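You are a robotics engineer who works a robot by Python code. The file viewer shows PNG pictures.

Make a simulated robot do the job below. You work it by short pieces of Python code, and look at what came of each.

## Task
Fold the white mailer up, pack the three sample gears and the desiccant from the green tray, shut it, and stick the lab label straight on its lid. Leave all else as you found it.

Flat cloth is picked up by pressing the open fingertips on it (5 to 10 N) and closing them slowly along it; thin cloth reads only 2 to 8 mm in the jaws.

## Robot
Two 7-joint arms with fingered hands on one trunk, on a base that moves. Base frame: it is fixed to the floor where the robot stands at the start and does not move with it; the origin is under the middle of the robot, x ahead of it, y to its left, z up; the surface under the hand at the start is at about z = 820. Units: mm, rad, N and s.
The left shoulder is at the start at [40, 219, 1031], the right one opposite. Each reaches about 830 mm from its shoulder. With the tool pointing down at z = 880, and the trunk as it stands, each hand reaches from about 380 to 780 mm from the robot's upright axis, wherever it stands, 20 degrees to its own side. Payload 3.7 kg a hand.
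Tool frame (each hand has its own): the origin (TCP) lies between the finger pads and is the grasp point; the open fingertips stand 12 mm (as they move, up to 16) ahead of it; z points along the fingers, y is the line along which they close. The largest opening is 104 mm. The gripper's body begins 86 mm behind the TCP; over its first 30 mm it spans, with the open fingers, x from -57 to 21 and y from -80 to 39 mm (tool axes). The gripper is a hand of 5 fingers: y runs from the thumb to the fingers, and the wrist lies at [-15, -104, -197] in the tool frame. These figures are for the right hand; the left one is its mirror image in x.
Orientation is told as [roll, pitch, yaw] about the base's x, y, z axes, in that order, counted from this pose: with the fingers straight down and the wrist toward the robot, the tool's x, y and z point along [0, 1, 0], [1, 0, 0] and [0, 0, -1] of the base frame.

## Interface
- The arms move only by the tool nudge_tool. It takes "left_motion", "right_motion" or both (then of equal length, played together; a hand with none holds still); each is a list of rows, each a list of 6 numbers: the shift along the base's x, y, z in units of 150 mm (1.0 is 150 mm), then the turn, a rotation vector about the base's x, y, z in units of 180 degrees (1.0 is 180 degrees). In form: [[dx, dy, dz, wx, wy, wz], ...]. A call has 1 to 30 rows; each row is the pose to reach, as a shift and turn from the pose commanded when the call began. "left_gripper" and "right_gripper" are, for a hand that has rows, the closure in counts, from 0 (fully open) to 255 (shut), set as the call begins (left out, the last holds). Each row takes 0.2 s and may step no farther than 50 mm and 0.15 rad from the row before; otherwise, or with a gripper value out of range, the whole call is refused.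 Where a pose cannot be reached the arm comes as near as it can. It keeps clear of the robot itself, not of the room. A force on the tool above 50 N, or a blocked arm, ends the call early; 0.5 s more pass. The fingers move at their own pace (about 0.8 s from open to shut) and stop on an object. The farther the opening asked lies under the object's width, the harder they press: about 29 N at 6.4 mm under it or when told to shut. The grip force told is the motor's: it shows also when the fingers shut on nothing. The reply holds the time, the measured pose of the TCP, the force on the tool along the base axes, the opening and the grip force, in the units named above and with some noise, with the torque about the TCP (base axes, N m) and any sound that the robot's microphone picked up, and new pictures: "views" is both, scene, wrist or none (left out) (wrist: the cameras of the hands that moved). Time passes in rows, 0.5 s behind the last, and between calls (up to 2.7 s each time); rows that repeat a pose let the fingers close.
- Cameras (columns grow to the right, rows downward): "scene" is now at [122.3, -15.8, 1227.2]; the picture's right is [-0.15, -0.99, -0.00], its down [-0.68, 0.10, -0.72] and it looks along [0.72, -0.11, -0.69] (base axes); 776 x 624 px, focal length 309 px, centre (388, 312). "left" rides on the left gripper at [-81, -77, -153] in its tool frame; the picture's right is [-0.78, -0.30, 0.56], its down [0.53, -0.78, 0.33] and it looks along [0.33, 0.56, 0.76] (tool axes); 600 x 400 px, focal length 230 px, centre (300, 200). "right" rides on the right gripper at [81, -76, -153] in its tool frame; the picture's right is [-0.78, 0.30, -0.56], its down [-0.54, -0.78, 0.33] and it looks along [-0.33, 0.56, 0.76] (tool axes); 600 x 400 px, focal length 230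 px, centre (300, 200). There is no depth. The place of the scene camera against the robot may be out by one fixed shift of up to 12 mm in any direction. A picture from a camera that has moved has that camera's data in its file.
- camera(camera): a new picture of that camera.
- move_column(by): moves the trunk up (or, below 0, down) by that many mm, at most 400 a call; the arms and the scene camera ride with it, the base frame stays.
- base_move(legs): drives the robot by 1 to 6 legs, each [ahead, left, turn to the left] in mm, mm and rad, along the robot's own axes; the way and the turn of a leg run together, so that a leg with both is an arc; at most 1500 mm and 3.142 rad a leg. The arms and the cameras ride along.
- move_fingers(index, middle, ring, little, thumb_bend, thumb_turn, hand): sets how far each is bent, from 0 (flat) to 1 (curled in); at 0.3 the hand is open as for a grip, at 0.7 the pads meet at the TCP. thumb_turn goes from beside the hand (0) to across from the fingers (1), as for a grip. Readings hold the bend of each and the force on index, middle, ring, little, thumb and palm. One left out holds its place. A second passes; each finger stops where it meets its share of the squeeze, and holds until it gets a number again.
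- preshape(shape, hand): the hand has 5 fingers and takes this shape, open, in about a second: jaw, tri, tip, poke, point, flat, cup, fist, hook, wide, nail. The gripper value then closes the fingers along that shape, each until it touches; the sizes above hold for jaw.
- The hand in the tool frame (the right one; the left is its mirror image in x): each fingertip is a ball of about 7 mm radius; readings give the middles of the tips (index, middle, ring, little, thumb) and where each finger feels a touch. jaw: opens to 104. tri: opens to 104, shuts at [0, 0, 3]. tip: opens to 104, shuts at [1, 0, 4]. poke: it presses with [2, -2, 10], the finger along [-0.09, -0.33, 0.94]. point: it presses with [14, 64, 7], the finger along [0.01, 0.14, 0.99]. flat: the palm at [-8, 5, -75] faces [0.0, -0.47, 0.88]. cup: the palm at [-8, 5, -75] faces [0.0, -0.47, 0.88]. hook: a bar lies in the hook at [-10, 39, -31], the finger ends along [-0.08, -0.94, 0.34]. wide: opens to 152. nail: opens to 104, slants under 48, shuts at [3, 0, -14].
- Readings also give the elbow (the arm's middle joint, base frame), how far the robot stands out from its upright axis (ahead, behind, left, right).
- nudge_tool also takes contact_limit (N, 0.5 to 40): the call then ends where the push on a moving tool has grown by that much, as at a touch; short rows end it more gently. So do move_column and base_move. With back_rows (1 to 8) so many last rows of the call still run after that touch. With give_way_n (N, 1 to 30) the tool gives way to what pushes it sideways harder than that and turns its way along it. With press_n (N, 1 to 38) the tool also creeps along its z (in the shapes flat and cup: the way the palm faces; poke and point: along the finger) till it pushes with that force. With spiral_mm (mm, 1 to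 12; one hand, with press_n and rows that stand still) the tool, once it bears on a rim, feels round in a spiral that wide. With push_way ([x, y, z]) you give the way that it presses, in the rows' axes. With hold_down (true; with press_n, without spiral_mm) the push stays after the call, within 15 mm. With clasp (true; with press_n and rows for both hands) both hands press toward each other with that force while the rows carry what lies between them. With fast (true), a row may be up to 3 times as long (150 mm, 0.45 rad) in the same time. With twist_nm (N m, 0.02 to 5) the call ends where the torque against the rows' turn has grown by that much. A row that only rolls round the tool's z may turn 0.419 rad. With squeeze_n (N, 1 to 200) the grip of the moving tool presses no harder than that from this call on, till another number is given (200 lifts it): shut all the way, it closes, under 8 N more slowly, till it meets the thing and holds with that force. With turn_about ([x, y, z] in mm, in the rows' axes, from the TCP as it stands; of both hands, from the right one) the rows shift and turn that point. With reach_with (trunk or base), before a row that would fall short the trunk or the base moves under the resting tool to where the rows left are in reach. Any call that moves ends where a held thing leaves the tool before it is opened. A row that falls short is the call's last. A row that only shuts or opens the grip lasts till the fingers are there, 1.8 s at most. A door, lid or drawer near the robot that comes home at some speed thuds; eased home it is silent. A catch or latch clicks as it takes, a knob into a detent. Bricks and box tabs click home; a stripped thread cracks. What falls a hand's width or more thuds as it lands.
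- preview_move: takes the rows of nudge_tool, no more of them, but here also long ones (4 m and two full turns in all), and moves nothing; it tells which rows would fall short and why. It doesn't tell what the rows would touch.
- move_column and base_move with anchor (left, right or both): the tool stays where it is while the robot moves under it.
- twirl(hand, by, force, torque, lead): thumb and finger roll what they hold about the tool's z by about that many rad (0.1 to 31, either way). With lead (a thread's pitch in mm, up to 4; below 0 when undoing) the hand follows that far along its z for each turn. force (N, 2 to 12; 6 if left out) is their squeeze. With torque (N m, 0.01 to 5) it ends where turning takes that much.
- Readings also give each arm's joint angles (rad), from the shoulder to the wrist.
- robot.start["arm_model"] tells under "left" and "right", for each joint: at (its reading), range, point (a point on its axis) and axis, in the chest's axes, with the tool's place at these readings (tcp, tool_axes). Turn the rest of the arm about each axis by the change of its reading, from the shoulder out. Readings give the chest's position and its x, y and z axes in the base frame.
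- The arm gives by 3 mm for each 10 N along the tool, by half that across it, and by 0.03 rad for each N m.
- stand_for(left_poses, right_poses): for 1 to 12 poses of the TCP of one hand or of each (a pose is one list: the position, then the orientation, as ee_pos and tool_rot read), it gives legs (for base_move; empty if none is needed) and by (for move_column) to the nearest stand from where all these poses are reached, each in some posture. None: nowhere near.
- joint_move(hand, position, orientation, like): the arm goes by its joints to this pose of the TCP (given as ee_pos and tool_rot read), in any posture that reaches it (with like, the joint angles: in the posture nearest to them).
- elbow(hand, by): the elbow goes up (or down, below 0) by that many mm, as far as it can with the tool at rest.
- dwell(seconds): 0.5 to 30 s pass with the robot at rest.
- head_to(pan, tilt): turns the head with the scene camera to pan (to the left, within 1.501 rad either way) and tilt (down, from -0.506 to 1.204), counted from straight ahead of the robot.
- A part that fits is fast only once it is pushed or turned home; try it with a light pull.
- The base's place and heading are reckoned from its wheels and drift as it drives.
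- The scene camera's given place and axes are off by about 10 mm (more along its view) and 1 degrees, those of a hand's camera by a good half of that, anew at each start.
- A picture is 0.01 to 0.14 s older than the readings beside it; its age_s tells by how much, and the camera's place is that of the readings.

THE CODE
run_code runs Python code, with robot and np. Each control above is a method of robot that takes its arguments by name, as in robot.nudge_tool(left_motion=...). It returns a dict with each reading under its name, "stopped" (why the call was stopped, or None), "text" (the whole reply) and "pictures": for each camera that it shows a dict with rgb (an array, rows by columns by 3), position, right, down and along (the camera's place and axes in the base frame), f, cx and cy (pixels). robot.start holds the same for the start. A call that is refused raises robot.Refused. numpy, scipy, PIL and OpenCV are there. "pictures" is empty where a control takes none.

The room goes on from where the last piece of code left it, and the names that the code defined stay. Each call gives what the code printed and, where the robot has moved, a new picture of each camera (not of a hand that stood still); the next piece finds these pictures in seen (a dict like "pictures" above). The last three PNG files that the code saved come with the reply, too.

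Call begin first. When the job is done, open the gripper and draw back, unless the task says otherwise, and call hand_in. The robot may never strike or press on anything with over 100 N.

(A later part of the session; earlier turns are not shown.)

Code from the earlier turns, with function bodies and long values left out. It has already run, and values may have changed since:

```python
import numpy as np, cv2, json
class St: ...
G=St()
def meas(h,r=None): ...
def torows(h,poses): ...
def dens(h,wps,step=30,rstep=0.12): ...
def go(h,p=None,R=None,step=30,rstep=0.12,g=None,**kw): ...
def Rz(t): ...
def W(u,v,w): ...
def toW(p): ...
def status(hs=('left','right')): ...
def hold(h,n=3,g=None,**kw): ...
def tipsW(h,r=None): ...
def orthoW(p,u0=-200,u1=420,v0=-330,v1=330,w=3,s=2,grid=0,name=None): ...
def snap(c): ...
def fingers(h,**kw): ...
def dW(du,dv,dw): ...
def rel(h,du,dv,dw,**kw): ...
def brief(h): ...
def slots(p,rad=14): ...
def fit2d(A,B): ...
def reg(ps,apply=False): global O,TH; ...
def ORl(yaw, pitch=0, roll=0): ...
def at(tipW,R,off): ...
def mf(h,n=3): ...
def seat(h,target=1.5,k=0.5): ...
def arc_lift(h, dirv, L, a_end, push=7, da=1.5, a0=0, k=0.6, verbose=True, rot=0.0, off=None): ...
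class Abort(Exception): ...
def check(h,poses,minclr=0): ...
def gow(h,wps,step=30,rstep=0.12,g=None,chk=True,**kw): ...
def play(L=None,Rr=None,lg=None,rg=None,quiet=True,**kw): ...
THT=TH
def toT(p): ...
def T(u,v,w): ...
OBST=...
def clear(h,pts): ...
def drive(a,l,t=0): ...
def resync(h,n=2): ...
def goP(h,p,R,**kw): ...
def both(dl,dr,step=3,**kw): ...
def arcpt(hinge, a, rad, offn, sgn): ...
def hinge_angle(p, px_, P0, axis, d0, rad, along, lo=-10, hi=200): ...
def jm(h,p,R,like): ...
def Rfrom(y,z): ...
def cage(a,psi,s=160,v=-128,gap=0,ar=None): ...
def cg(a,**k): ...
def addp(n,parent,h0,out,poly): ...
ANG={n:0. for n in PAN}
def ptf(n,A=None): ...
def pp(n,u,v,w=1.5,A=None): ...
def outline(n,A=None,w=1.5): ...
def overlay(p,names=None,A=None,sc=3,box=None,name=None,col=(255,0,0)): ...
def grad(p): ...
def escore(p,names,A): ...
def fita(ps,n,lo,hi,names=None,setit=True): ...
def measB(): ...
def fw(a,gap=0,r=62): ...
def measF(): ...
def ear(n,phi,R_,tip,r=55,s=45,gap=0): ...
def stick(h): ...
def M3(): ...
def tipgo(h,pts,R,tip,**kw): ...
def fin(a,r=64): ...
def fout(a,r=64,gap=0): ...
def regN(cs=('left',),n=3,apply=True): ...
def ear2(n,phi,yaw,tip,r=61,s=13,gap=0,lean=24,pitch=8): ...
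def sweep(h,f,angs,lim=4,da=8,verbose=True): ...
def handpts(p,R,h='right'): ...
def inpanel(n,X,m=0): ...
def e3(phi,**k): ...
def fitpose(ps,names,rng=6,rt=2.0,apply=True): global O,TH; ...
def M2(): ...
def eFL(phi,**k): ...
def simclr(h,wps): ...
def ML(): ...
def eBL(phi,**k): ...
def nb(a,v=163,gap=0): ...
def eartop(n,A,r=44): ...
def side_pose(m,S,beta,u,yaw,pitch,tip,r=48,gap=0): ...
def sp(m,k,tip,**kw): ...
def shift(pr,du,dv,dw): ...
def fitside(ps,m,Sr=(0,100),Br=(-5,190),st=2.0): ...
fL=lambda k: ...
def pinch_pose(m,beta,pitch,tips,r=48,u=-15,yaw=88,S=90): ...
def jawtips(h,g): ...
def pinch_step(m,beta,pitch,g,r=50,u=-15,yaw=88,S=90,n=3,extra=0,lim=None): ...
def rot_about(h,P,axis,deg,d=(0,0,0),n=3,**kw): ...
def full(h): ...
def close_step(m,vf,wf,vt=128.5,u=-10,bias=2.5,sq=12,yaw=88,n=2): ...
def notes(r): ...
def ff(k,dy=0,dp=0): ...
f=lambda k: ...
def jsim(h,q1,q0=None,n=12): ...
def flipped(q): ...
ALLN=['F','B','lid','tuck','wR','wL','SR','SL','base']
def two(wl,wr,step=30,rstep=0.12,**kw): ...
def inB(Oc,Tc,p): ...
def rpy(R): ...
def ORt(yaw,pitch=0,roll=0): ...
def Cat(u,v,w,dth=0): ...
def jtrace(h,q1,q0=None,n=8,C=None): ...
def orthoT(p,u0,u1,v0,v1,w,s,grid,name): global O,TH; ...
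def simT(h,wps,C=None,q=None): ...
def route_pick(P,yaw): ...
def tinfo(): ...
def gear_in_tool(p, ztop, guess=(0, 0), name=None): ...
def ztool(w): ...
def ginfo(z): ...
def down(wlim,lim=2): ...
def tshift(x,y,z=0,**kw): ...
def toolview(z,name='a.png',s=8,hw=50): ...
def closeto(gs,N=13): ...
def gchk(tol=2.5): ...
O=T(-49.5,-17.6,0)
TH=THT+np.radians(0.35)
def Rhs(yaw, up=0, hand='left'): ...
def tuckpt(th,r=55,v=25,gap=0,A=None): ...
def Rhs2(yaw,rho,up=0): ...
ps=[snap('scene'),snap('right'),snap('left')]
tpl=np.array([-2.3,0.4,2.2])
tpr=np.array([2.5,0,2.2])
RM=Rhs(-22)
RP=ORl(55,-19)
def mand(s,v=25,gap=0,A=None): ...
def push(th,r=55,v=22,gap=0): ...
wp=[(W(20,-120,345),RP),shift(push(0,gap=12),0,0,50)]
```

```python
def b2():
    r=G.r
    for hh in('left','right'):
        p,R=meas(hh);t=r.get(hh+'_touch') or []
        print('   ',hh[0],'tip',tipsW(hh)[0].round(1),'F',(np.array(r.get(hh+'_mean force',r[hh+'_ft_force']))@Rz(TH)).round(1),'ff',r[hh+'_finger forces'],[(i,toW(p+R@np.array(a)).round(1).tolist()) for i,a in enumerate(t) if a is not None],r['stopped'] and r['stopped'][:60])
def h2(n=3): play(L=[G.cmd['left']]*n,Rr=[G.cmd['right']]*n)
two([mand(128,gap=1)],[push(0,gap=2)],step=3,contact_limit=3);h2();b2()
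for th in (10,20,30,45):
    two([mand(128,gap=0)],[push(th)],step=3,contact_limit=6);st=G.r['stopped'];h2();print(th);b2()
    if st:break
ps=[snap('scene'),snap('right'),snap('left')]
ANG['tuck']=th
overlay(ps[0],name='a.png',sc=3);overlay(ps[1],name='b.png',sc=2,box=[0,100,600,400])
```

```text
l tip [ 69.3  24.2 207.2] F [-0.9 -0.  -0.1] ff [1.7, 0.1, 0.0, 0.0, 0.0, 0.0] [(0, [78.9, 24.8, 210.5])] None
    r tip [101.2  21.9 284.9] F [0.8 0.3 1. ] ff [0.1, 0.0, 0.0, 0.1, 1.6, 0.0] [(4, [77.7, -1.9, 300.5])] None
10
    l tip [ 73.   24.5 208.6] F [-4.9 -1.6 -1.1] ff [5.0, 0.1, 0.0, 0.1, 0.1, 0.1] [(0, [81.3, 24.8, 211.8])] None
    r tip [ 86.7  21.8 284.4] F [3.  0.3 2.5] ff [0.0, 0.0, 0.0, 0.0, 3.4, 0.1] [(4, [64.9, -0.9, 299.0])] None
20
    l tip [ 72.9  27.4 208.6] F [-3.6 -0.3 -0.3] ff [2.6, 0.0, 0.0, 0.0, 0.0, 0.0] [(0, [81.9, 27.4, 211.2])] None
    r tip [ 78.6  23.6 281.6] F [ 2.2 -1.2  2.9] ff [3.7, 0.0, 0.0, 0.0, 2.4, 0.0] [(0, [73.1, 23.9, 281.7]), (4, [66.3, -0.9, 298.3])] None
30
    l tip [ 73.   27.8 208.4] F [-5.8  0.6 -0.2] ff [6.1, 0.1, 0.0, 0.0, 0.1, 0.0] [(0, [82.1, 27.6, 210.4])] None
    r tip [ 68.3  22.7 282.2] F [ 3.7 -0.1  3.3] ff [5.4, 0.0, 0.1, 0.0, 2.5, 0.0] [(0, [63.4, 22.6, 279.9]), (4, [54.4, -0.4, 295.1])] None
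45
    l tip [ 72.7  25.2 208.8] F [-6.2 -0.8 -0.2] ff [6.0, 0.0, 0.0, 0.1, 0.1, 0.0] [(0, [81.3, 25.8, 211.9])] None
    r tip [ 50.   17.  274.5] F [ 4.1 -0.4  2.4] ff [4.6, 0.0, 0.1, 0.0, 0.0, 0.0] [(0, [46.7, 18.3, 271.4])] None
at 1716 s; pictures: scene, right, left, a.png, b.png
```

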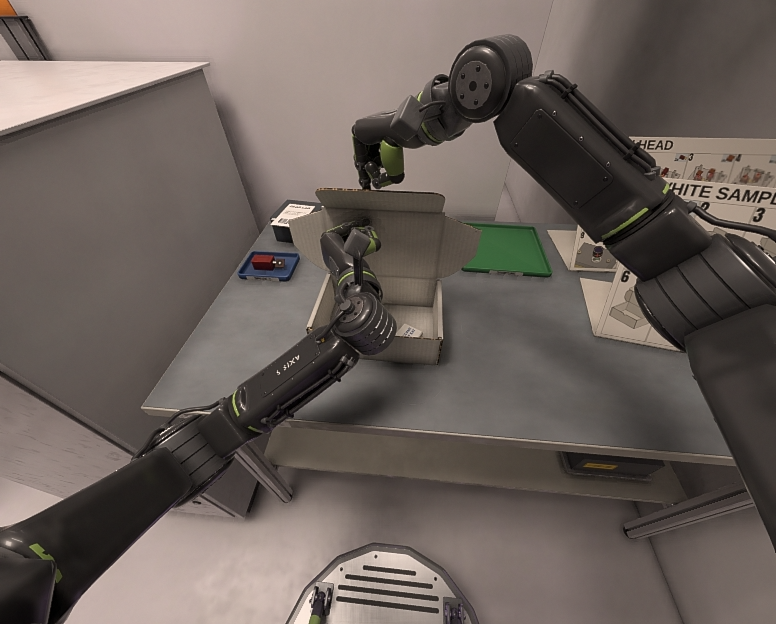

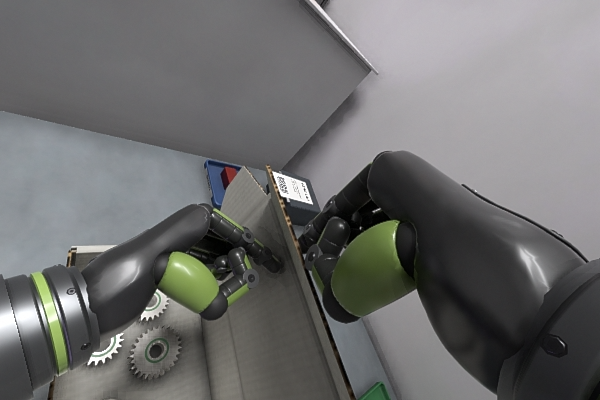

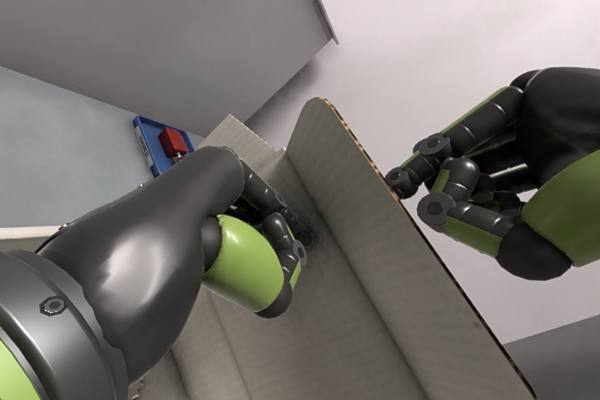

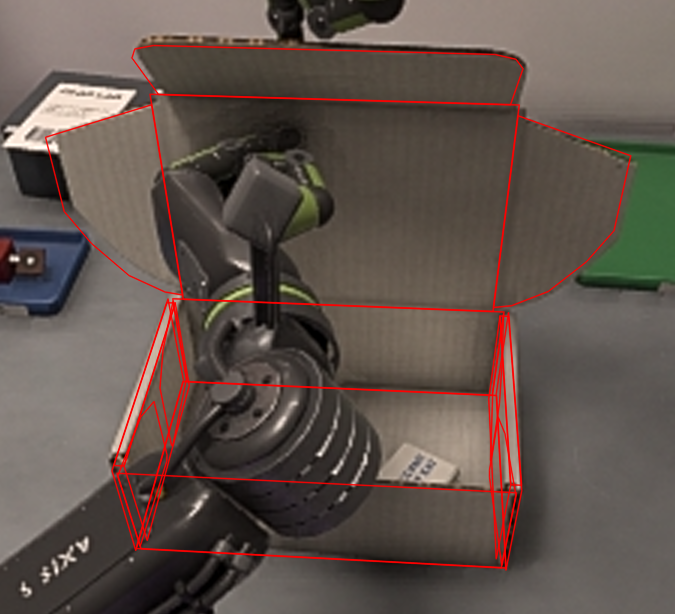

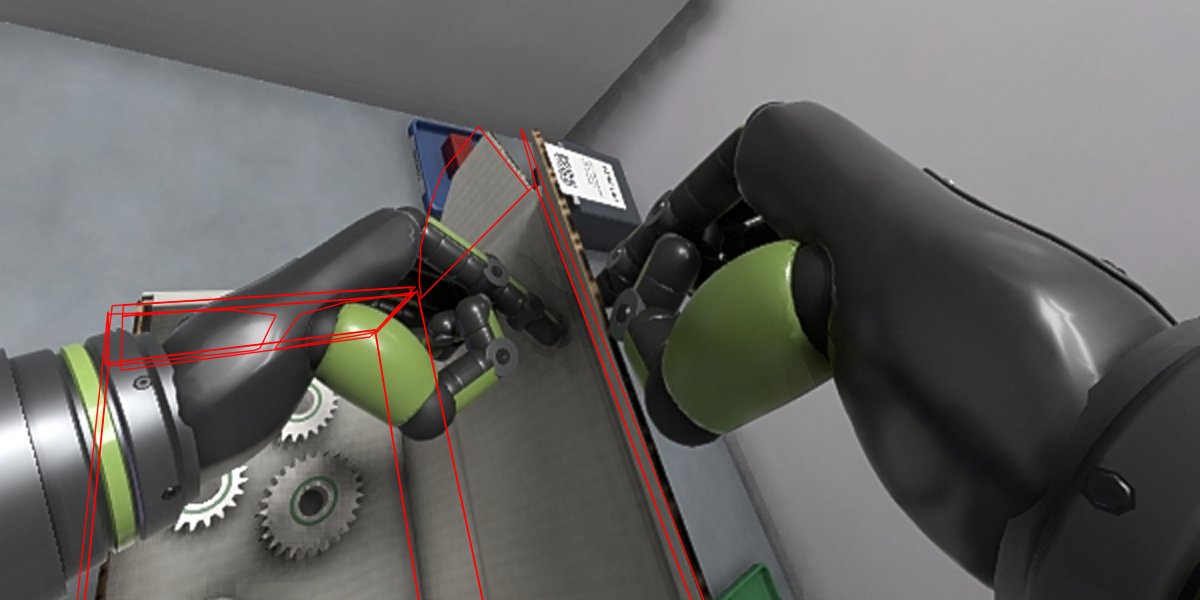

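```python
for th,s in ((60,118),(75,108),(90,104)):
    two([mand(s,gap=0)],[push(th)],step=3,contact_limit=6);st=G.r['stopped'];h2();print(th);b2()
    if st:break
ps=[snap('scene'),snap('right'),snap('left')]
ANG['tuck']=th
Ob=O.copy(),TH
fitpose(ps[:1],['F','SR','base'],rng=4,rt=1)
fita([ps[0],ps[2]],'lid',-4,12,names=['lid','wL','wR']);fita([ps[0],ps[2]],'tuck',70,105)
overlay(ps[0],name='a.png',sc=3);overlay(ps[2],name='b.png',sc=2,box=[100,50,600,400])
```

```text
60
    l tip [ 67.4  19.4 200.3] F [-3.6  1.6 -0.3] ff [1.9, 0.0, 0.1, 0.0, 0.0, 0.0] [(0, [74.4, 16.8, 202.4])] None
    r tip [ 36.9  16.4 264.5] F [2.1 0.7 3.6] ff [3.3, 0.0, 0.0, 0.0, 0.0, 0.1] [(0, [35.0, 18.9, 258.5])] None
75
    l tip [ 69.4  20.3 189.3] F [-4.4 -1.1  0.9] ff [4.5, 0.1, 0.1, 0.0, 0.1, 0.0] [(0, [79.1, 19.5, 193.3])] None
    r tip [ 33.5  19.1 256.3] F [ 2.2 -1.6  4.2] ff [4.4, 0.0, 0.0, 0.1, 0.1, 0.0] [(0, [34.0, 23.4, 247.6])] None
90
    l tip [ 77.8  30.9 184.8] F [-2.2 -0.1  0.2] ff [1.5, 0.0, 0.0, 0.1, 0.1, 0.1] [(0, [86.2, 30.8, 186.7])] None
    r tip [ 22.2  14.6 240.3] F [ 0.8 -0.3  2.9] ff [2.1, 0.0, 0.0, 0.1, 0.0, 0.0] [(0, [22.1, 19.4, 233.1])] None
pose [ 6.  -1.5 -3.1] gain 1.25
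lid 1.0 peak/med 1.27
tuck 88.5 peak/med 2.50
at 1724 s; pictures: scene, right, left, a.png, b.png
```

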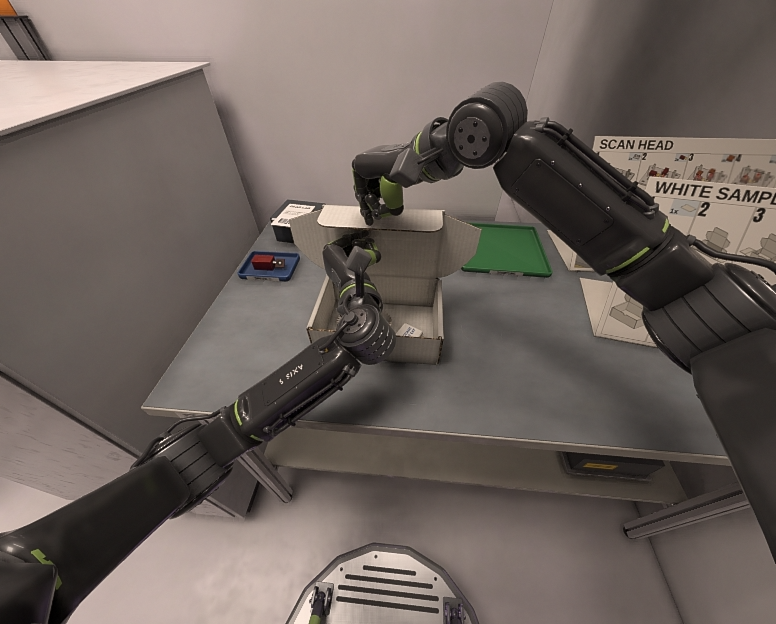

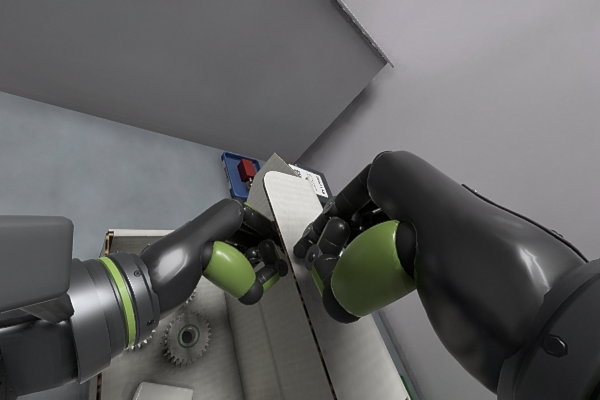

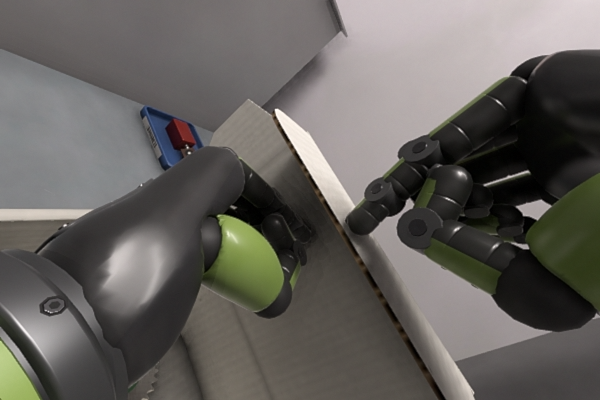

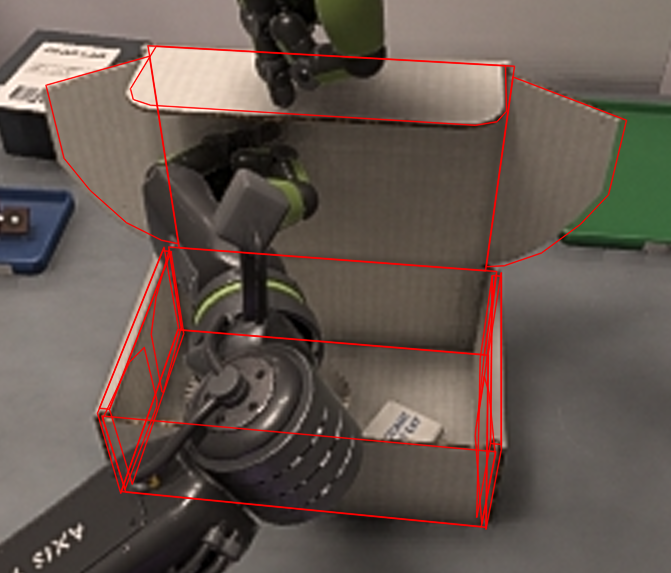

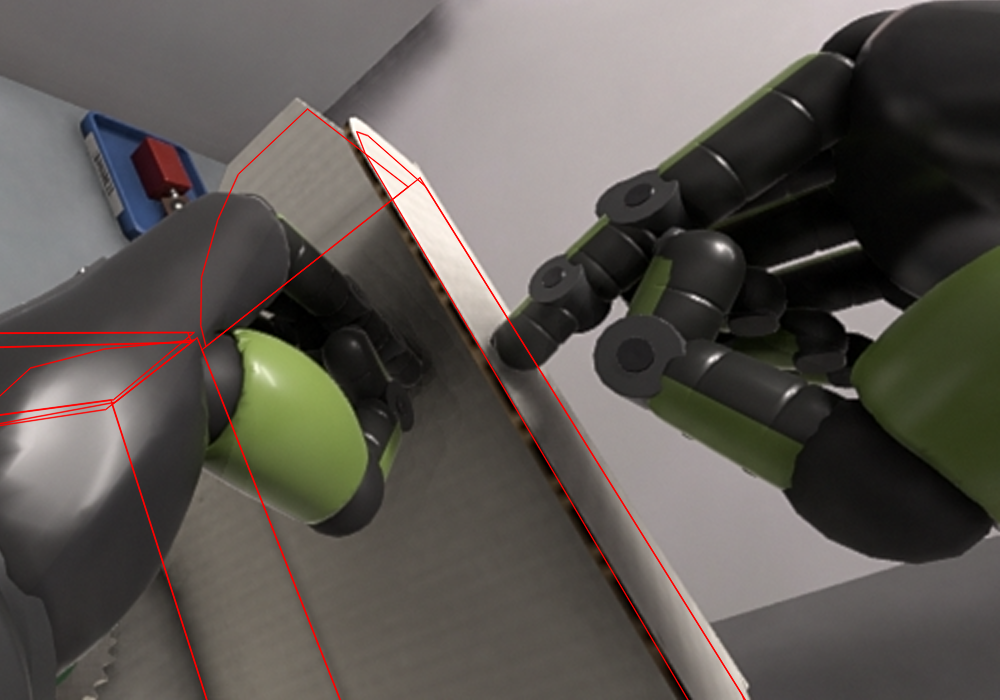

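```python
for hh in('left','right'): print(hh,'cmd',toW(G.cmd[hh][0]).round(1),'meas',toW(meas(hh)[0]).round(1),G.r[hh+'_fingertips'][0])
status();print(G.r['text'][:600])
```

```text
left cmd [ 64.6  30.5 181.4] meas [ 64.7  32.9 182.9] [-1.9, 4.8, 3.9]
right cmd [ 24.2  22.8 240.9] meas [ 24.3  22.5 242.2] [4.6, -9.5, -1.3]
left tcp [ 64.7  32.9 182.9] rpy [-89.9  -0.2  71.6] elbow [-318.  214.   59.] wrist [-157.   -3.  168.] clr 48 q [ 0.61  0.21 -0.85  1.8  -0.81 -1.33  2.68]
right tcp [ 24.3  22.5 242.2] rpy [  0.  -19.   57.8] elbow [-189. -354.  272.] wrist [ -51. -122.  394.] clr 209 q [ 1.42  0.32 -1.06  1.48  1.27 -1.04  0.1 ]
clock: 1723.6
left_ee_pos: [498.3, -278.0, 1002.9]
left_tool_rot: [-1.569, -0.004, 1.128]
left_ft_force: [-1.5, 1.1, -0.1]
left_mean force: [-2.15, 0.09, 0.23]
left_torque: [0.0, -0.01, -0.01]
left_width: 0.0
left_grip_force: 0.1
left_shape: poke
left_bend: [0.7, 0.93, 0.95, 0.96, 1.0, 1.0]
left_finger forces: [1.5, 0.0, 0.0, 0.1, 0.1, 0.1]
left_fingertips: [[-1.9, 4.8, 3.9], [9.5, -4.9, -46.6], [25.1, -6.3, -54.5], [36.4, -9.3, -60.7], [-5.6, -2.6, -41.3]]
left_touch: [[-3.8, 7.8, 11.8], -, -, -, -]
left_joint angles: [0.611, 0.208, -0.852, 1.803, -0.81, -1.328, 2.683]
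left_elbow: [140.1, -52
at 1724 s; pictures: none, as the robot has not moved
```

```python
RP=G.cmd['right'][1];RM=G.cmd['left'][1]
for th in (95,101):
    tpr=np.array(G.r['right_fingertips'][0])
    two([shift(G.cmd['left'],0,0,-3)],[push(th,r=54,v=18)],step=2.5,contact_limit=6);st=G.r['stopped'];h2();print(th);b2()
ps=[snap('scene'),snap('left')]
fita(ps,'lid',-4,12,names=['lid','wL','wR']);fita(ps,'tuck',85,115)
gow('right',[shift(G.cmd['right'],8,0,20),shift(G.cmd['right'],15,0,45)],step=4);h2();b2()
two([shift(G.cmd['left'],-50,15,-10)],[shift(G.cmd['right'],-30,-120,20)],step=15)
two([shift(G.cmd['left'],-50,60,0)],[(W(-60,-230,260),ORl(50,-19))],step=20)
ps=[snap('scene'),snap('right'),snap('left')]
fitpose(ps,['F','SR','SL','base','B'],rng=4,rt=2)
fita(ps,'lid',-4,12,names=['lid','wL','wR']);fita(ps,'tuck',50,100)
overlay(ps[0],name='a.png',sc=3);overlay(ps[1],name='b.png',sc=3)
```

```text
95
    l tip [ 66.1  31.7 180.6] F [ 0.2 -0.  -0.1] ff [0.0, 0.0, 0.1, 0.0, 0.0, 0.0] [] None
    r tip [ 28.5  21.4 233.1] F [-1.3 -1.   2.7] ff [2.5, 0.1, 0.0, 0.0, 0.0, 0.1] [(0, [28.6, 26.2, 224.8])] None
101
    l tip [ 66.4  32.4 178.3] F [ 0.1 -0.   0.3] ff [0.1, 0.0, 0.0, 0.0, 0.1, 0.1] [] None
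    r tip [ 26.1  17.3 227.2] F [-0.7  1.1  2.7] ff [2.9, 0.0, 0.1, 0.1, 0.0, 0.0] [(0, [31.5, 16.9, 221.4])] None
lid -1.0 peak/med 1.19
tuck 100.5 peak/med 2.25
    l tip [ 66.6  32.2 178.1] F [-0.2 -0.2  0. ] ff [0.0, 0.0, 0.1, 0.0, 0.1, 0.0] [] None
    r tip [ 47.7  24.9 272. ] F [-0.   0.2 -0.2] ff [0.0, 0.0, 0.1, 0.0, 0.1, 0.1] [] None
pose [-1.5   1.75  1.  ] gain 1.04
lid -4.0 peak/med 1.48
tuck 72.5 peak/med 4.11
at 1737 s; pictures: scene, right, left, a.png, b.png
```

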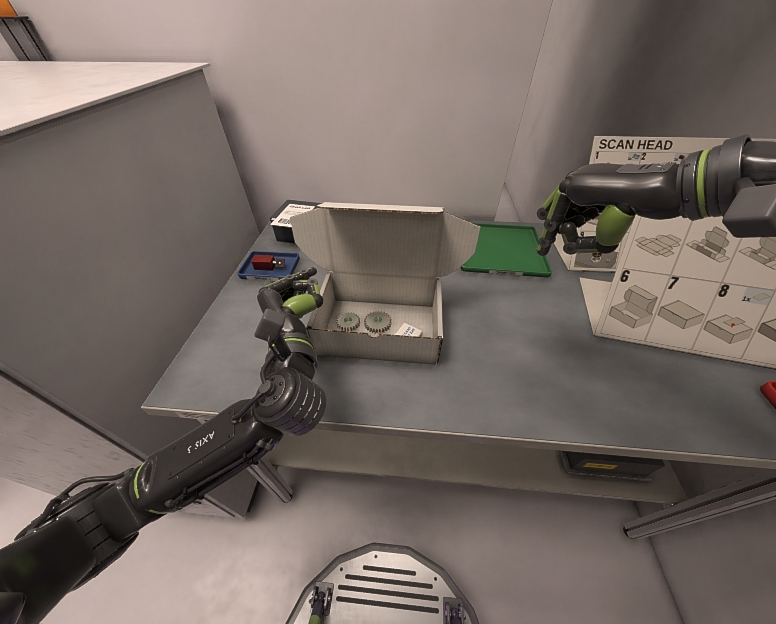

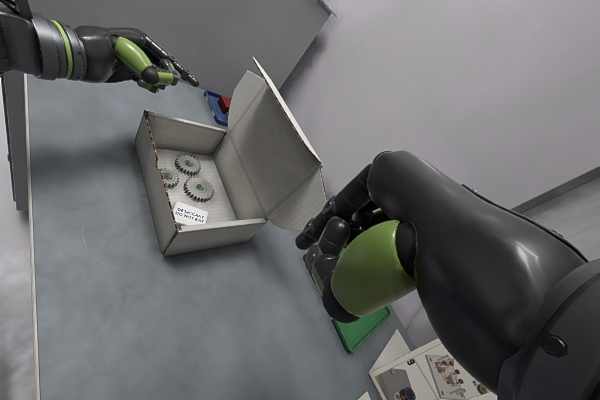

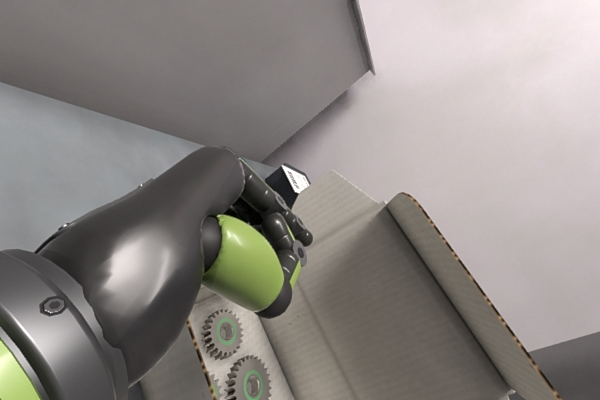

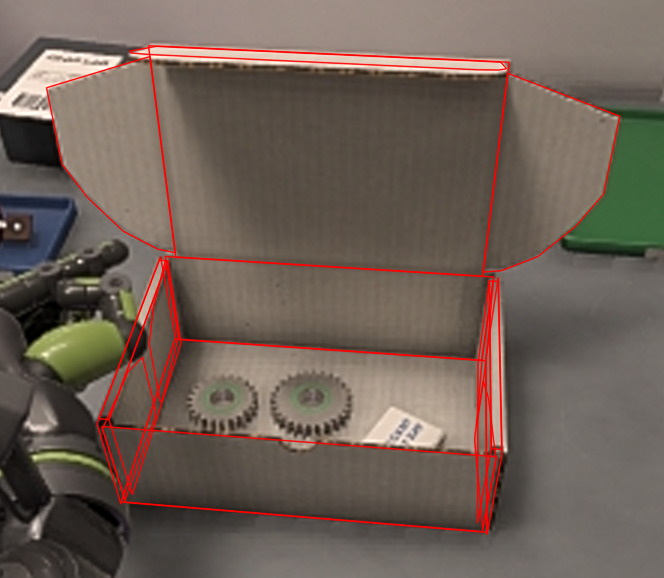

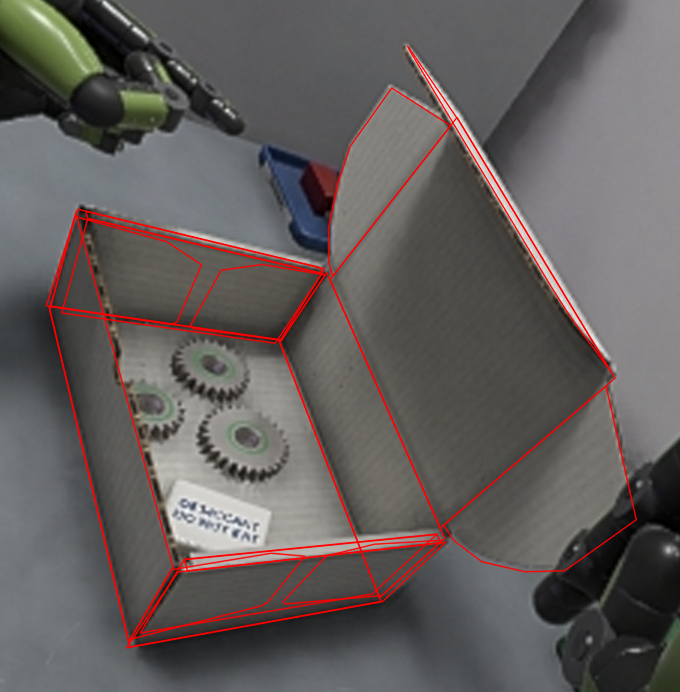

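```python
fita(ps,'B',84,92,names=['B']);ANG['B']=88.;fita(ps,'lid',-10,5,names=['lid','wL','wR']);fita(ps,'tuck',50,100)
f0=np.array([-22.7,-457.5,0]);ft=np.array([130,-486,260.]);fe=np.array([-77,-406,0.])
BP=np.array([f0+(ft-f0)*a+fe*b for a in np.linspace(0,1,14) for b in np.linspace(0,1,12)]+[np.array([202,-460,0])+np.array([150,-10,330])*a+np.array([0,-400,0])*b for a in np.linspace(0,1,14) for b in np.linspace(0,1,8)])
OBST=[OBST[0],OBST[1],OBST[3]]
def clear(h,pts):
    out=1e9
    for a,b,rad in((pts[1],pts[3],62),(pts[3],pts[5],52)):
        for t in np.linspace(0,1,10):
            x=toT(a+(b-a)*t)
            for lo,hi in OBST:
                out=min(out,np.linalg.norm(np.maximum(0,np.maximum(np.array(lo)-x,x-np.array(hi))))-rad)
            out=min(out,np.linalg.norm(BP-x,axis=1).min()-rad)
    return out
def wingpt(m,th,r=44,s=44,gap=0,lid=None):
    t=1 if m=='L' else -1;A={**ANG,'w'+m:th}
    if lid is not None:A['lid']=lid
    return pp('w'+m,154.5+s,t*(107+r),-7-gap,A)
tpr=np.array([2.5,0,2.2])
def wp_(m,th,yaw,up=-10,**k):
    hh='left' if m=='L' else 'right';R_=Rhs(-yaw if m=='L' else yaw,up,hh);return at(wingpt(m,th,**k),R_,tpl if m=='L' else tpr),R_
for up in (-10,-30):
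  print('R',up);simT('right',[shift(wp_('R',0,85,up,gap=15),-30,-70,60),wp_('R',0,95,up,gap=12),wp_('R',45,85,up),wp_('R',90,70,up),wp_('R',122,55,up)])
  print('L',up);simT('left',[shift(wp_('L',0,85,up,gap=15),-30,70,60),wp_('L',0,95,up,gap=12),wp_('L',45,85,up),wp_('L',90,70,up),wp_('L',122,55,up)])
print('hold');simT('left',[(W(-20,40,150),ORl(-60,-10)),(W(5,5,27),ORl(-65,0))])
```

```text
B 88.5 peak/med 1.11
lid -4.5 peak/med 1.15
tuck 73.5 peak/med 3.91
R -10
 err 0 clr 114 hand-lid 47 arm-lid 221 q=[ 0.81  0.83 -0.71  1.43  2.08 -0.56  0.44] elbow=[-372. -505.  163.] wrist=[ -91. -425.  198.]
 err 0 clr 68 hand-lid 14 arm-lid 146 q=[ 0.87  0.51 -0.69  1.04  2.14 -0.78  0.11] elbow=[-318. -426.  137.] wrist=[ -29. -375.  138.]
 err 0 clr 81 hand-lid 23 arm-lid 153 q=[ 0.75  0.74 -0.85  1.52  1.94 -0.34  0.51] elbow=[-368. -484.  138.] wrist=[-108. -348.  143.]
 err 0 clr 92 hand-lid 4 arm-lid 169 q=[ 1.44  0.82 -1.94  1.82  2.48  0.56  0.49] elbow=[-319. -501.  270.] wrist=[-171. -281.  146.]
 err 0 clr 93 hand-lid 0 arm-lid 185 q=[ 1.45  0.66 -1.98  1.91  2.79  1.03  0.3 ] elbow=[-285. -460.  268.] wrist=[-201. -207.  145.]
L -10
 err 0 clr -35 hand-lid 33 arm-lid 216 q=[ 1.26  1.02 -1.43  1.16 -0.1   0.69  2.92] elbow=[-364.  418.  253.] wrist=[-77. 396. 198.]
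 err 0 clr -22 hand-lid 14 arm-lid 146 q=[ 1.21  0.69 -1.43  0.77 -0.1   0.93  2.81] elbow=[-298.  345.  218.] wrist=[-16. 343. 139.]
 err 0 clr -11 hand-lid 23 arm-lid 153 q=[ 1.08  0.98 -1.36  1.36 -0.04  0.46  2.76] elbow=[-365.  409.  220.] wrist=[-96. 319. 144.]
 err 0 clr -10 hand-lid 3 arm-lid 170 q=[ 0.79  1.01 -1.06  1.75  0.03 -0.08  2.6 ] elbow=[-402.  417.  184.] wrist=[-161.  254.  146.]
 err 0 clr 24 hand-lid 0 arm-lid 185 q=[ 0.58  0.84 -0.84  1.92 -0.15 -0.55  2.6 ] elbow=[-405.  384.  128.] wrist=[-194.  181.  146.]
R -30
 err 0 clr 152 hand-lid 42 arm-lid 214 q=[ 1.01  0.87 -0.84  1.5   1.62 -0.71  0.78] elbow=[-356. -514.  203.] wrist=[ -89. -407.  265.]
 err 0 clr 108 hand-lid 2 arm-lid 132 q=[ 1.01  0.59 -0.84  1.18  1.76 -0.78  0.4 ] elbow=[-308. -446.  173.] wrist=[ -30. -357.  205.]
 err 0 clr 129 hand-lid 16 arm-lid 142 q=[ 0.96  0.8  -0.99  1.62  1.31 -0.55  1.08] elbow=[-347. -496.  181.] wrist=[-106. -330.  211.]
 err 0 clr 114 hand-lid 5 arm-lid 161 q=[ 0.81  0.71 -0.89  1.89  0.53 -0.79  1.81] elbow=[-354. -476.  143.] wrist=[-164. -264.  213.]
 err 0 clr 77 hand-lid 2 arm-lid 155 q=[ 0.75  0.51 -0.87  1.95  0.12 -1.14  2.07] elbow=[-341. -421.  107.] wrist=[-190. -192.  212.]
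L -30
 err 0 clr -33 hand-lid 29 arm-lid 212 q=[ 1.29  1.04 -1.27  1.27  2.29 -0.7   0.24] elbow=[-366.  421.  263.] wrist=[-76. 378. 265.]
 err 0 clr -24 hand-lid 3 arm-lid 132 q=[ 1.22  0.76 -1.22  0.98  2.36 -0.82 -0.01] elbow=[-308.  361.  229.] wrist=[-18. 325. 206.]
 err 0 clr -15 hand-lid 16 arm-lid 142 q=[ 1.24  1.01 -1.4   1.48  2.18 -0.42  0.38] elbow=[-362.  416.  250.] wrist=[-95. 301. 211.]
 err 0 clr -16 hand-lid 5 arm-lid 161 q=[ 1.96  0.91 -2.42  1.83  2.72  0.29  0.33] elbow=[-342.  399.  371.] wrist=[-155.  237.  213.]
 err 35 clr -17 hand-lid 2 arm-lid 171 q=[ 1.85  0.83 -2.42  1.9   2.72  0.66  0.42] elbow=[-320.  383.  354.] wrist=[-179.  201.  173.]
hold
 err 0 clr -12 hand-lid 18 arm-lid 100 q=[ 2.24  0.56 -2.5   1.72 -0.24  0.34  2.18] elbow=[-313.  315.  465.] wrist=[-112.  152.  326.]
 err 0 clr 83 hand-lid 7 arm-lid 18 q=[ 1.93  0.3  -2.49  1.42 -0.27  0.37  2.14] elbow=[-247.  239.  399.] wrist=[-64.  91. 224.]
at 1737 s; pictures: none, as the robot has not moved
```

```python
status(['left'])
hl=[(W(-70,60,160),ORl(-45,-25)),(W(-10,15,120),ORl(-55,-5)),(W(0,5,30),ORl(-55,0))]
simT('left',hl)
print(toT(W(0,0,0)))
orthoW(snap('right'),-90,90,-130,130,14,3,20,'a.png')
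```

```text
left tcp [-33.5 106.2 166.6] rpy [-89.9  -0.1  70.4] elbow [-398.  307.   43.] wrist [-254.   74.  153.] clr 93 q [ 0.35  0.51 -0.83  2.22 -0.82 -1.4   2.7 ]
 err 0 clr 6 hand-lid 59 arm-lid 196 q=[ 1.76  1.09 -1.84  2.17  1.   -0.44  0.67] elbow=[-377.  430.  332.] wrist=[-222.  184.  295.]
 err 0 clr -15 hand-lid 9 arm-lid 67 q=[ 1.84  0.65 -1.95  1.68  1.78 -0.61 -0.01] elbow=[-283.  333.  370.] wrist=[-105.  109.  307.]
 err 0 clr 43 hand-lid 12 arm-lid 35 q=[ 1.7   0.52 -2.02  1.53  1.71 -0.54 -0.01] elbow=[-256.  298.  334.] wrist=[-86.  84. 227.]
[-39.95 -15.67   0.  ]
at 1737 s; pictures: a.png
```

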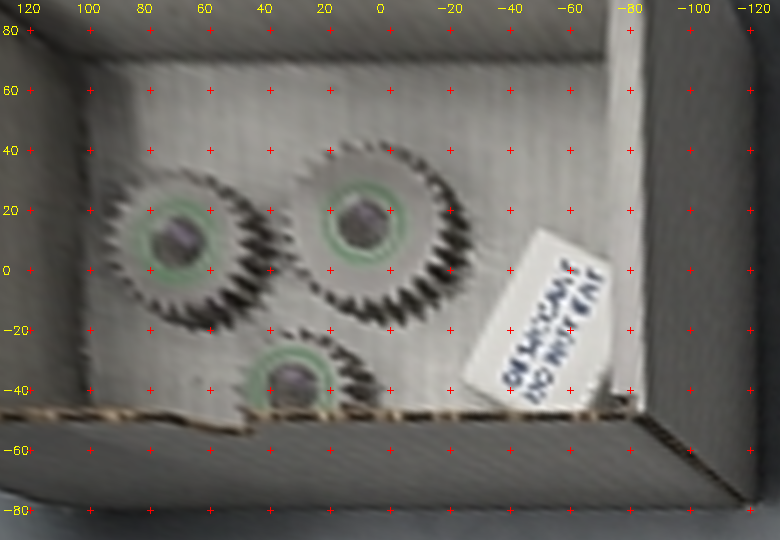

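```python
two([(W(-70,130,200),Rhs(-35))],[(W(-80,-200,260),ORl(50,-19))],step=20)
drive(-15,-60)
ps=[snap('scene'),snap('right')];fitpose(ps,ALLN,rng=4,rt=1)
hl=[(W(-70,50,160),ORl(-50,-25)),(W(-35,0,100),ORl(-60,-12)),(W(-25,-10,30),ORl(-60,-12))]
simT('left',hl)
gow('left',hl[:1],step=20,rstep=0.08);status(['left'])
```

```text
chest [-596.27 -120.61  307.5 ] [-136.4, -354.8, -0.089] None
pose [-2.75  0.    0.3 ] gain 1.03
 err 0 clr 60 hand-lid 55 arm-lid 185 q=[ 2.04  1.14 -2.19  2.04  1.85 -0.25 -0.21] elbow=[-419.  380.  365.] wrist=[-213.  183.  295.]
 err 0 clr 40 hand-lid 44 arm-lid 84 q=[ 1.83  0.82 -2.05  1.74  2.05 -0.44 -0.45] elbow=[-331.  317.  358.] wrist=[-135.  117.  271.]
 err 0 clr 57 hand-lid 44 arm-lid 78 q=[ 1.66  0.75 -2.05  1.64  2.04 -0.33 -0.53] elbow=[-311.  300.  321.] wrist=[-125.  107.  201.]
left tcp [-70.9  52.7 157.7] rpy [  0.1 -25.1 -50. ] elbow [-377.  374.  416.] wrist [-174.  198.  294.] clr 66 q [ 2.32  1.02 -2.56  2.05 -0.36  0.09  2.09]
at 1745 s; pictures: scene, right, left
```

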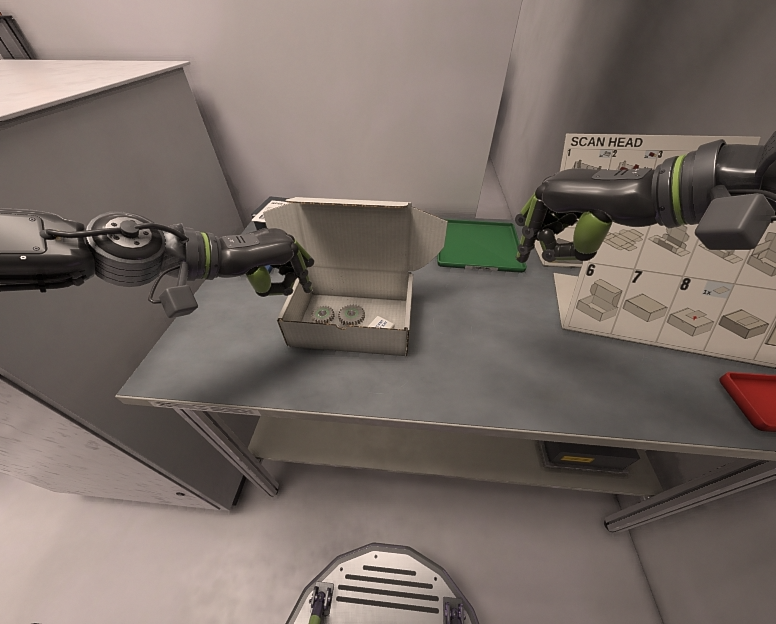

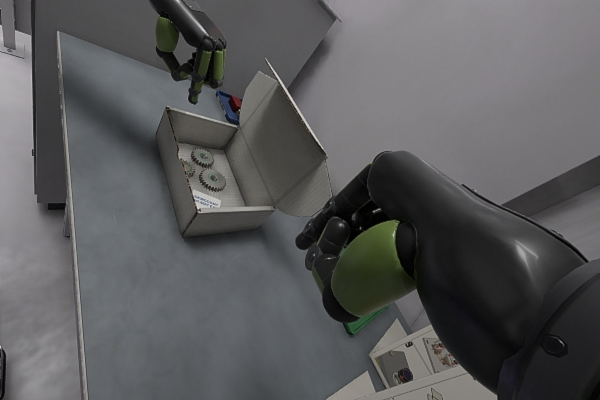

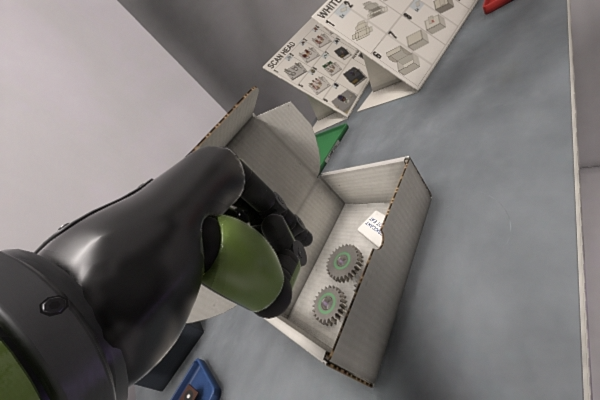

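```python
hl=[(W(-45,20,130),ORl(-72,-18)),(W(-30,-5,90),ORl(-75,-12)),(W(-25,-10,25),ORl(-75,-12))]
simT('left',hl)
print(robot.preview_move(left_motion=torows('left',dens('left',hl)))['text'])
```

```text
err 0 clr 45 hand-lid 38 arm-lid 95 q=[ 1.98  0.85 -2.23  1.67 -0.34  0.56  1.88] elbow=[-344.  325.  384.] wrist=[-121.  162.  285.]
 err 0 clr 64 hand-lid 35 arm-lid 47 q=[ 1.91  0.68 -2.25  1.55 -0.36  0.57  1.89] elbow=[-307.  284.  380.] wrist=[-93. 122. 261.]
 err 0 clr 86 hand-lid 44 arm-lid 46 q=[ 1.73  0.64 -2.2   1.47 -0.35  0.51  1.78] elbow=[-292.  275.  337.] wrist=[-89. 117. 196.]
every row is in reach
left fingertips at the last pose, as now bent (base frame): [[400.0, -308.0, 841.0], [408.0, -292.0, 889.0], [423.0, -284.0, 896.0], [435.0, -279.0, 901.0], [394.0, -296.0, 883.0]]
at 1745 s; pictures: scene
```

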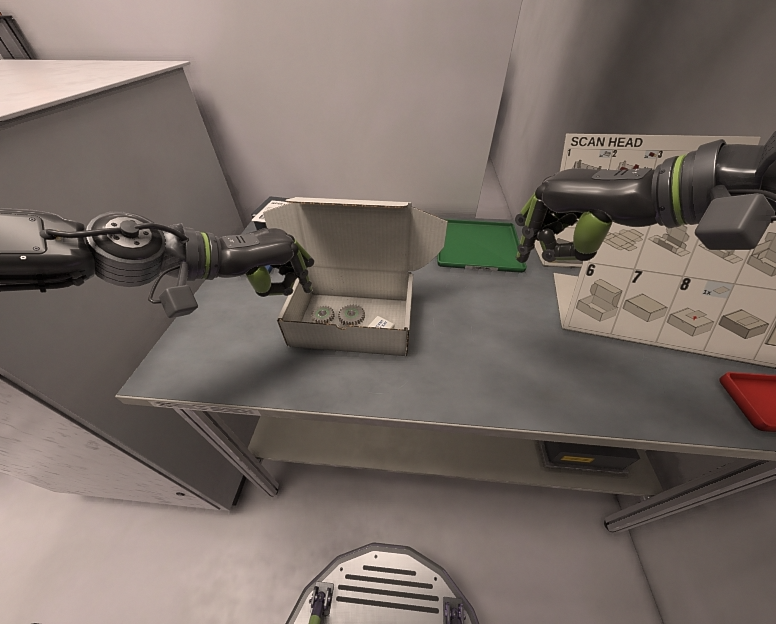

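```python
gow('left',hl[:2],step=15,rstep=0.08);status(['left']);resync('left')
gow('left',hl[2:],step=6,contact_limit=3);brief('left')
gow('left',[(W(-25,-10,8),None)],step=2,contact_limit=2,chk=False);brief('left')
hold('left',10,press_n=10,hold_down=True,push_way=[0,0,-1]);brief('left');print(G.r['left_fingertips'][0])
wr=[shift(wp_('R',0,85,-30,gap=15),-30,-70,60),shift(wp_('R',0,95,-30,gap=22),0,-50,0),wp_('R',0,95,-30,gap=22)]
simT('right',wr+[wp_('R',45,85,-30),wp_('R',90,70,-30),wp_('R',122,55,-30)])
```

```text
left tcp [-30.1  -2.   87.3] rpy [ -0.1 -12.1 -74.8] elbow [-269.  297.  383.] wrist [-53. 140. 261.] clr 83 q [ 1.92  0.68 -2.26  1.55 -0.34  0.56  1.87]
l tcp [-25.4 -12.1  25.4] F [-0.2 -0.2 -0.5] ff [0.0, 0.0, 0.1, 0.1, 0.0, 0.0] touch [] th [-33.7  -2.8  65.3] ix [-26.9 -14.   22.9] None
l tcp [-24.6 -11.   13.3] F [ 0.1 -0.4  0.8] ff [0.6, 0.0, 0.0, 0.0, 0.0, 0.0] touch [(0, [-28.1, -17.8, 4.0])] th [-32.9  -1.8  53.2] ix [-26.6 -12.3  10.7] stopped in row 9 (left hand): the force on the tool changed by as much
l tcp [-24.4 -11.5  13.3] F [-0.5  0.8  9.3] ff [11.6, 0.0, 0.1, 0.0, 0.0, 0.0] touch [(0, [-28.4, -17.7, 2.7])] th [-32.7  -2.   53.1] ix [-26.3 -12.8  10.7] None
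[-2.2, 0.2, 2.7]
 err 0 clr 151 hand-lid 48 arm-lid 214 q=[ 1.03  0.73 -0.86  1.49  1.43 -0.72  0.93] elbow=[-342. -540.  193.] wrist=[ -90. -408.  265.]
 err 0 clr 71 hand-lid 52 arm-lid 175 q=[ 1.05  0.49 -0.8   1.02  1.75 -0.82  0.31] elbow=[-305. -477.  177.] wrist=[ -22. -407.  204.]
 err 0 clr 86 hand-lid 8 arm-lid 128 q=[ 1.06  0.42 -0.86  1.05  1.67 -0.75  0.42] elbow=[-295. -457.  176.] wrist=[ -21. -357.  204.]
 err 0 clr 122 hand-lid 16 arm-lid 139 q=[ 0.99  0.64 -1.01  1.56  1.12 -0.57  1.22] elbow=[-333. -515.  172.] wrist=[-107. -331.  211.]
 err 0 clr 95 hand-lid 5 arm-lid 161 q=[ 0.84  0.52 -0.91  1.8   0.42 -0.87  1.83] elbow=[-341. -484.  129.] wrist=[-166. -264.  213.]
 err 0 clr 68 hand-lid 2 arm-lid 155 q=[ 0.79  0.32 -0.9   1.82  0.03 -1.18  2.06] elbow=[-334. -424.  101.] wrist=[-192. -193.  212.]
at 1756 s; pictures: scene, left
```

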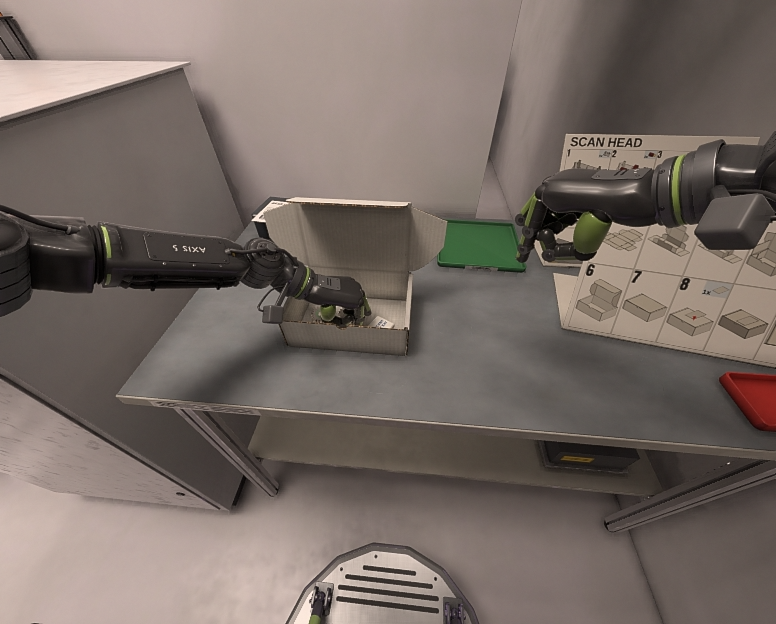

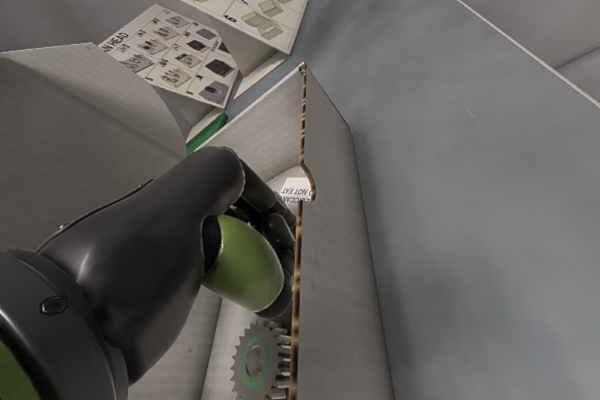

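```python
UP=-18
def wf(m,th,gap=0,lid=None,r=None,s=None):
    return wp_(m,th,np.interp(th,[0,45,90,125],[98,88,70,55]),UP,gap=gap,lid=lid,r=r or np.interp(th,[0,60],[50,46]),s=s or np.interp(th,[0,60],[52,48]))
wr=[shift(wf('R',0,gap=15),-40,-70,70),shift(wf('R',0,gap=14),0,-45,0)]
simT('right',wr+[wf('R',0,gap=14)]+[wf('R',t) for t in(45,90,122)])
gow('right',wr,step=20,rstep=0.1);resync('right');status(['right']);tpr=np.array(G.r['right_fingertips'][0]);print(tpr)
gow('right',[wf('R',0,gap=10)],step=5,contact_limit=2);mf('right');brief('right')
ps=[snap('scene'),snap('right')];overlay(ps[1],name='b.png',sc=2,box=[0,0,600,400])
```

```text
err 0 clr 102 hand-lid 49 arm-lid 231 q=[ 1.01  0.67 -0.76  1.24  1.99 -0.85  0.39] elbow=[-334. -525.  184.] wrist=[ -56. -450.  243.]
 err 0 clr 43 hand-lid 61 arm-lid 191 q=[ 1.01  0.46 -0.74  0.91  2.02 -0.88  0.12] elbow=[-307. -469.  165.] wrist=[ -17. -426.  174.]
 err 0 clr 56 hand-lid 16 arm-lid 148 q=[ 1.01  0.41 -0.78  0.95  1.97 -0.8   0.19] elbow=[-301. -452.  162.] wrist=[ -16. -381.  174.]
 err 0 clr 106 hand-lid 19 arm-lid 153 q=[ 0.95  0.66 -1.03  1.48  1.59 -0.37  0.85] elbow=[-341. -520.  164.] wrist=[-101. -352.  176.]
 err 0 clr 78 hand-lid 2 arm-lid 168 q=[ 0.65  0.47 -0.75  1.79  0.35 -0.67  1.82] elbow=[-373. -472.   88.] wrist=[-172. -277.  177.]
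 err 0 clr 64 hand-lid 3 arm-lid 176 q=[ 0.54  0.22 -0.68  1.83 -0.1  -0.92  1.97] elbow=[-384. -396.   49.] wrist=[-199. -208.  177.]
right tcp [ 110.  -203.6  124.6] rpy [72.1 -0.1  7.7] elbow [-258. -454.  161.] wrist [  31. -408.  170.] clr 43 q [ 1.    0.45 -0.71  0.92  2.   -0.88  0.13]
[2.8 0.3 2.6]
r tcp [ 102.6 -158.3  128.1] F [-0.2 -0.1  0.2] ff [0.1, 0.0, 0.0, 0.0, 0.0, 0.1] touch [] th [ 104.3 -196.   146.6] ix [ 102.4 -155.   130. ] None
at 1765 s; pictures: scene, right, b.png
```

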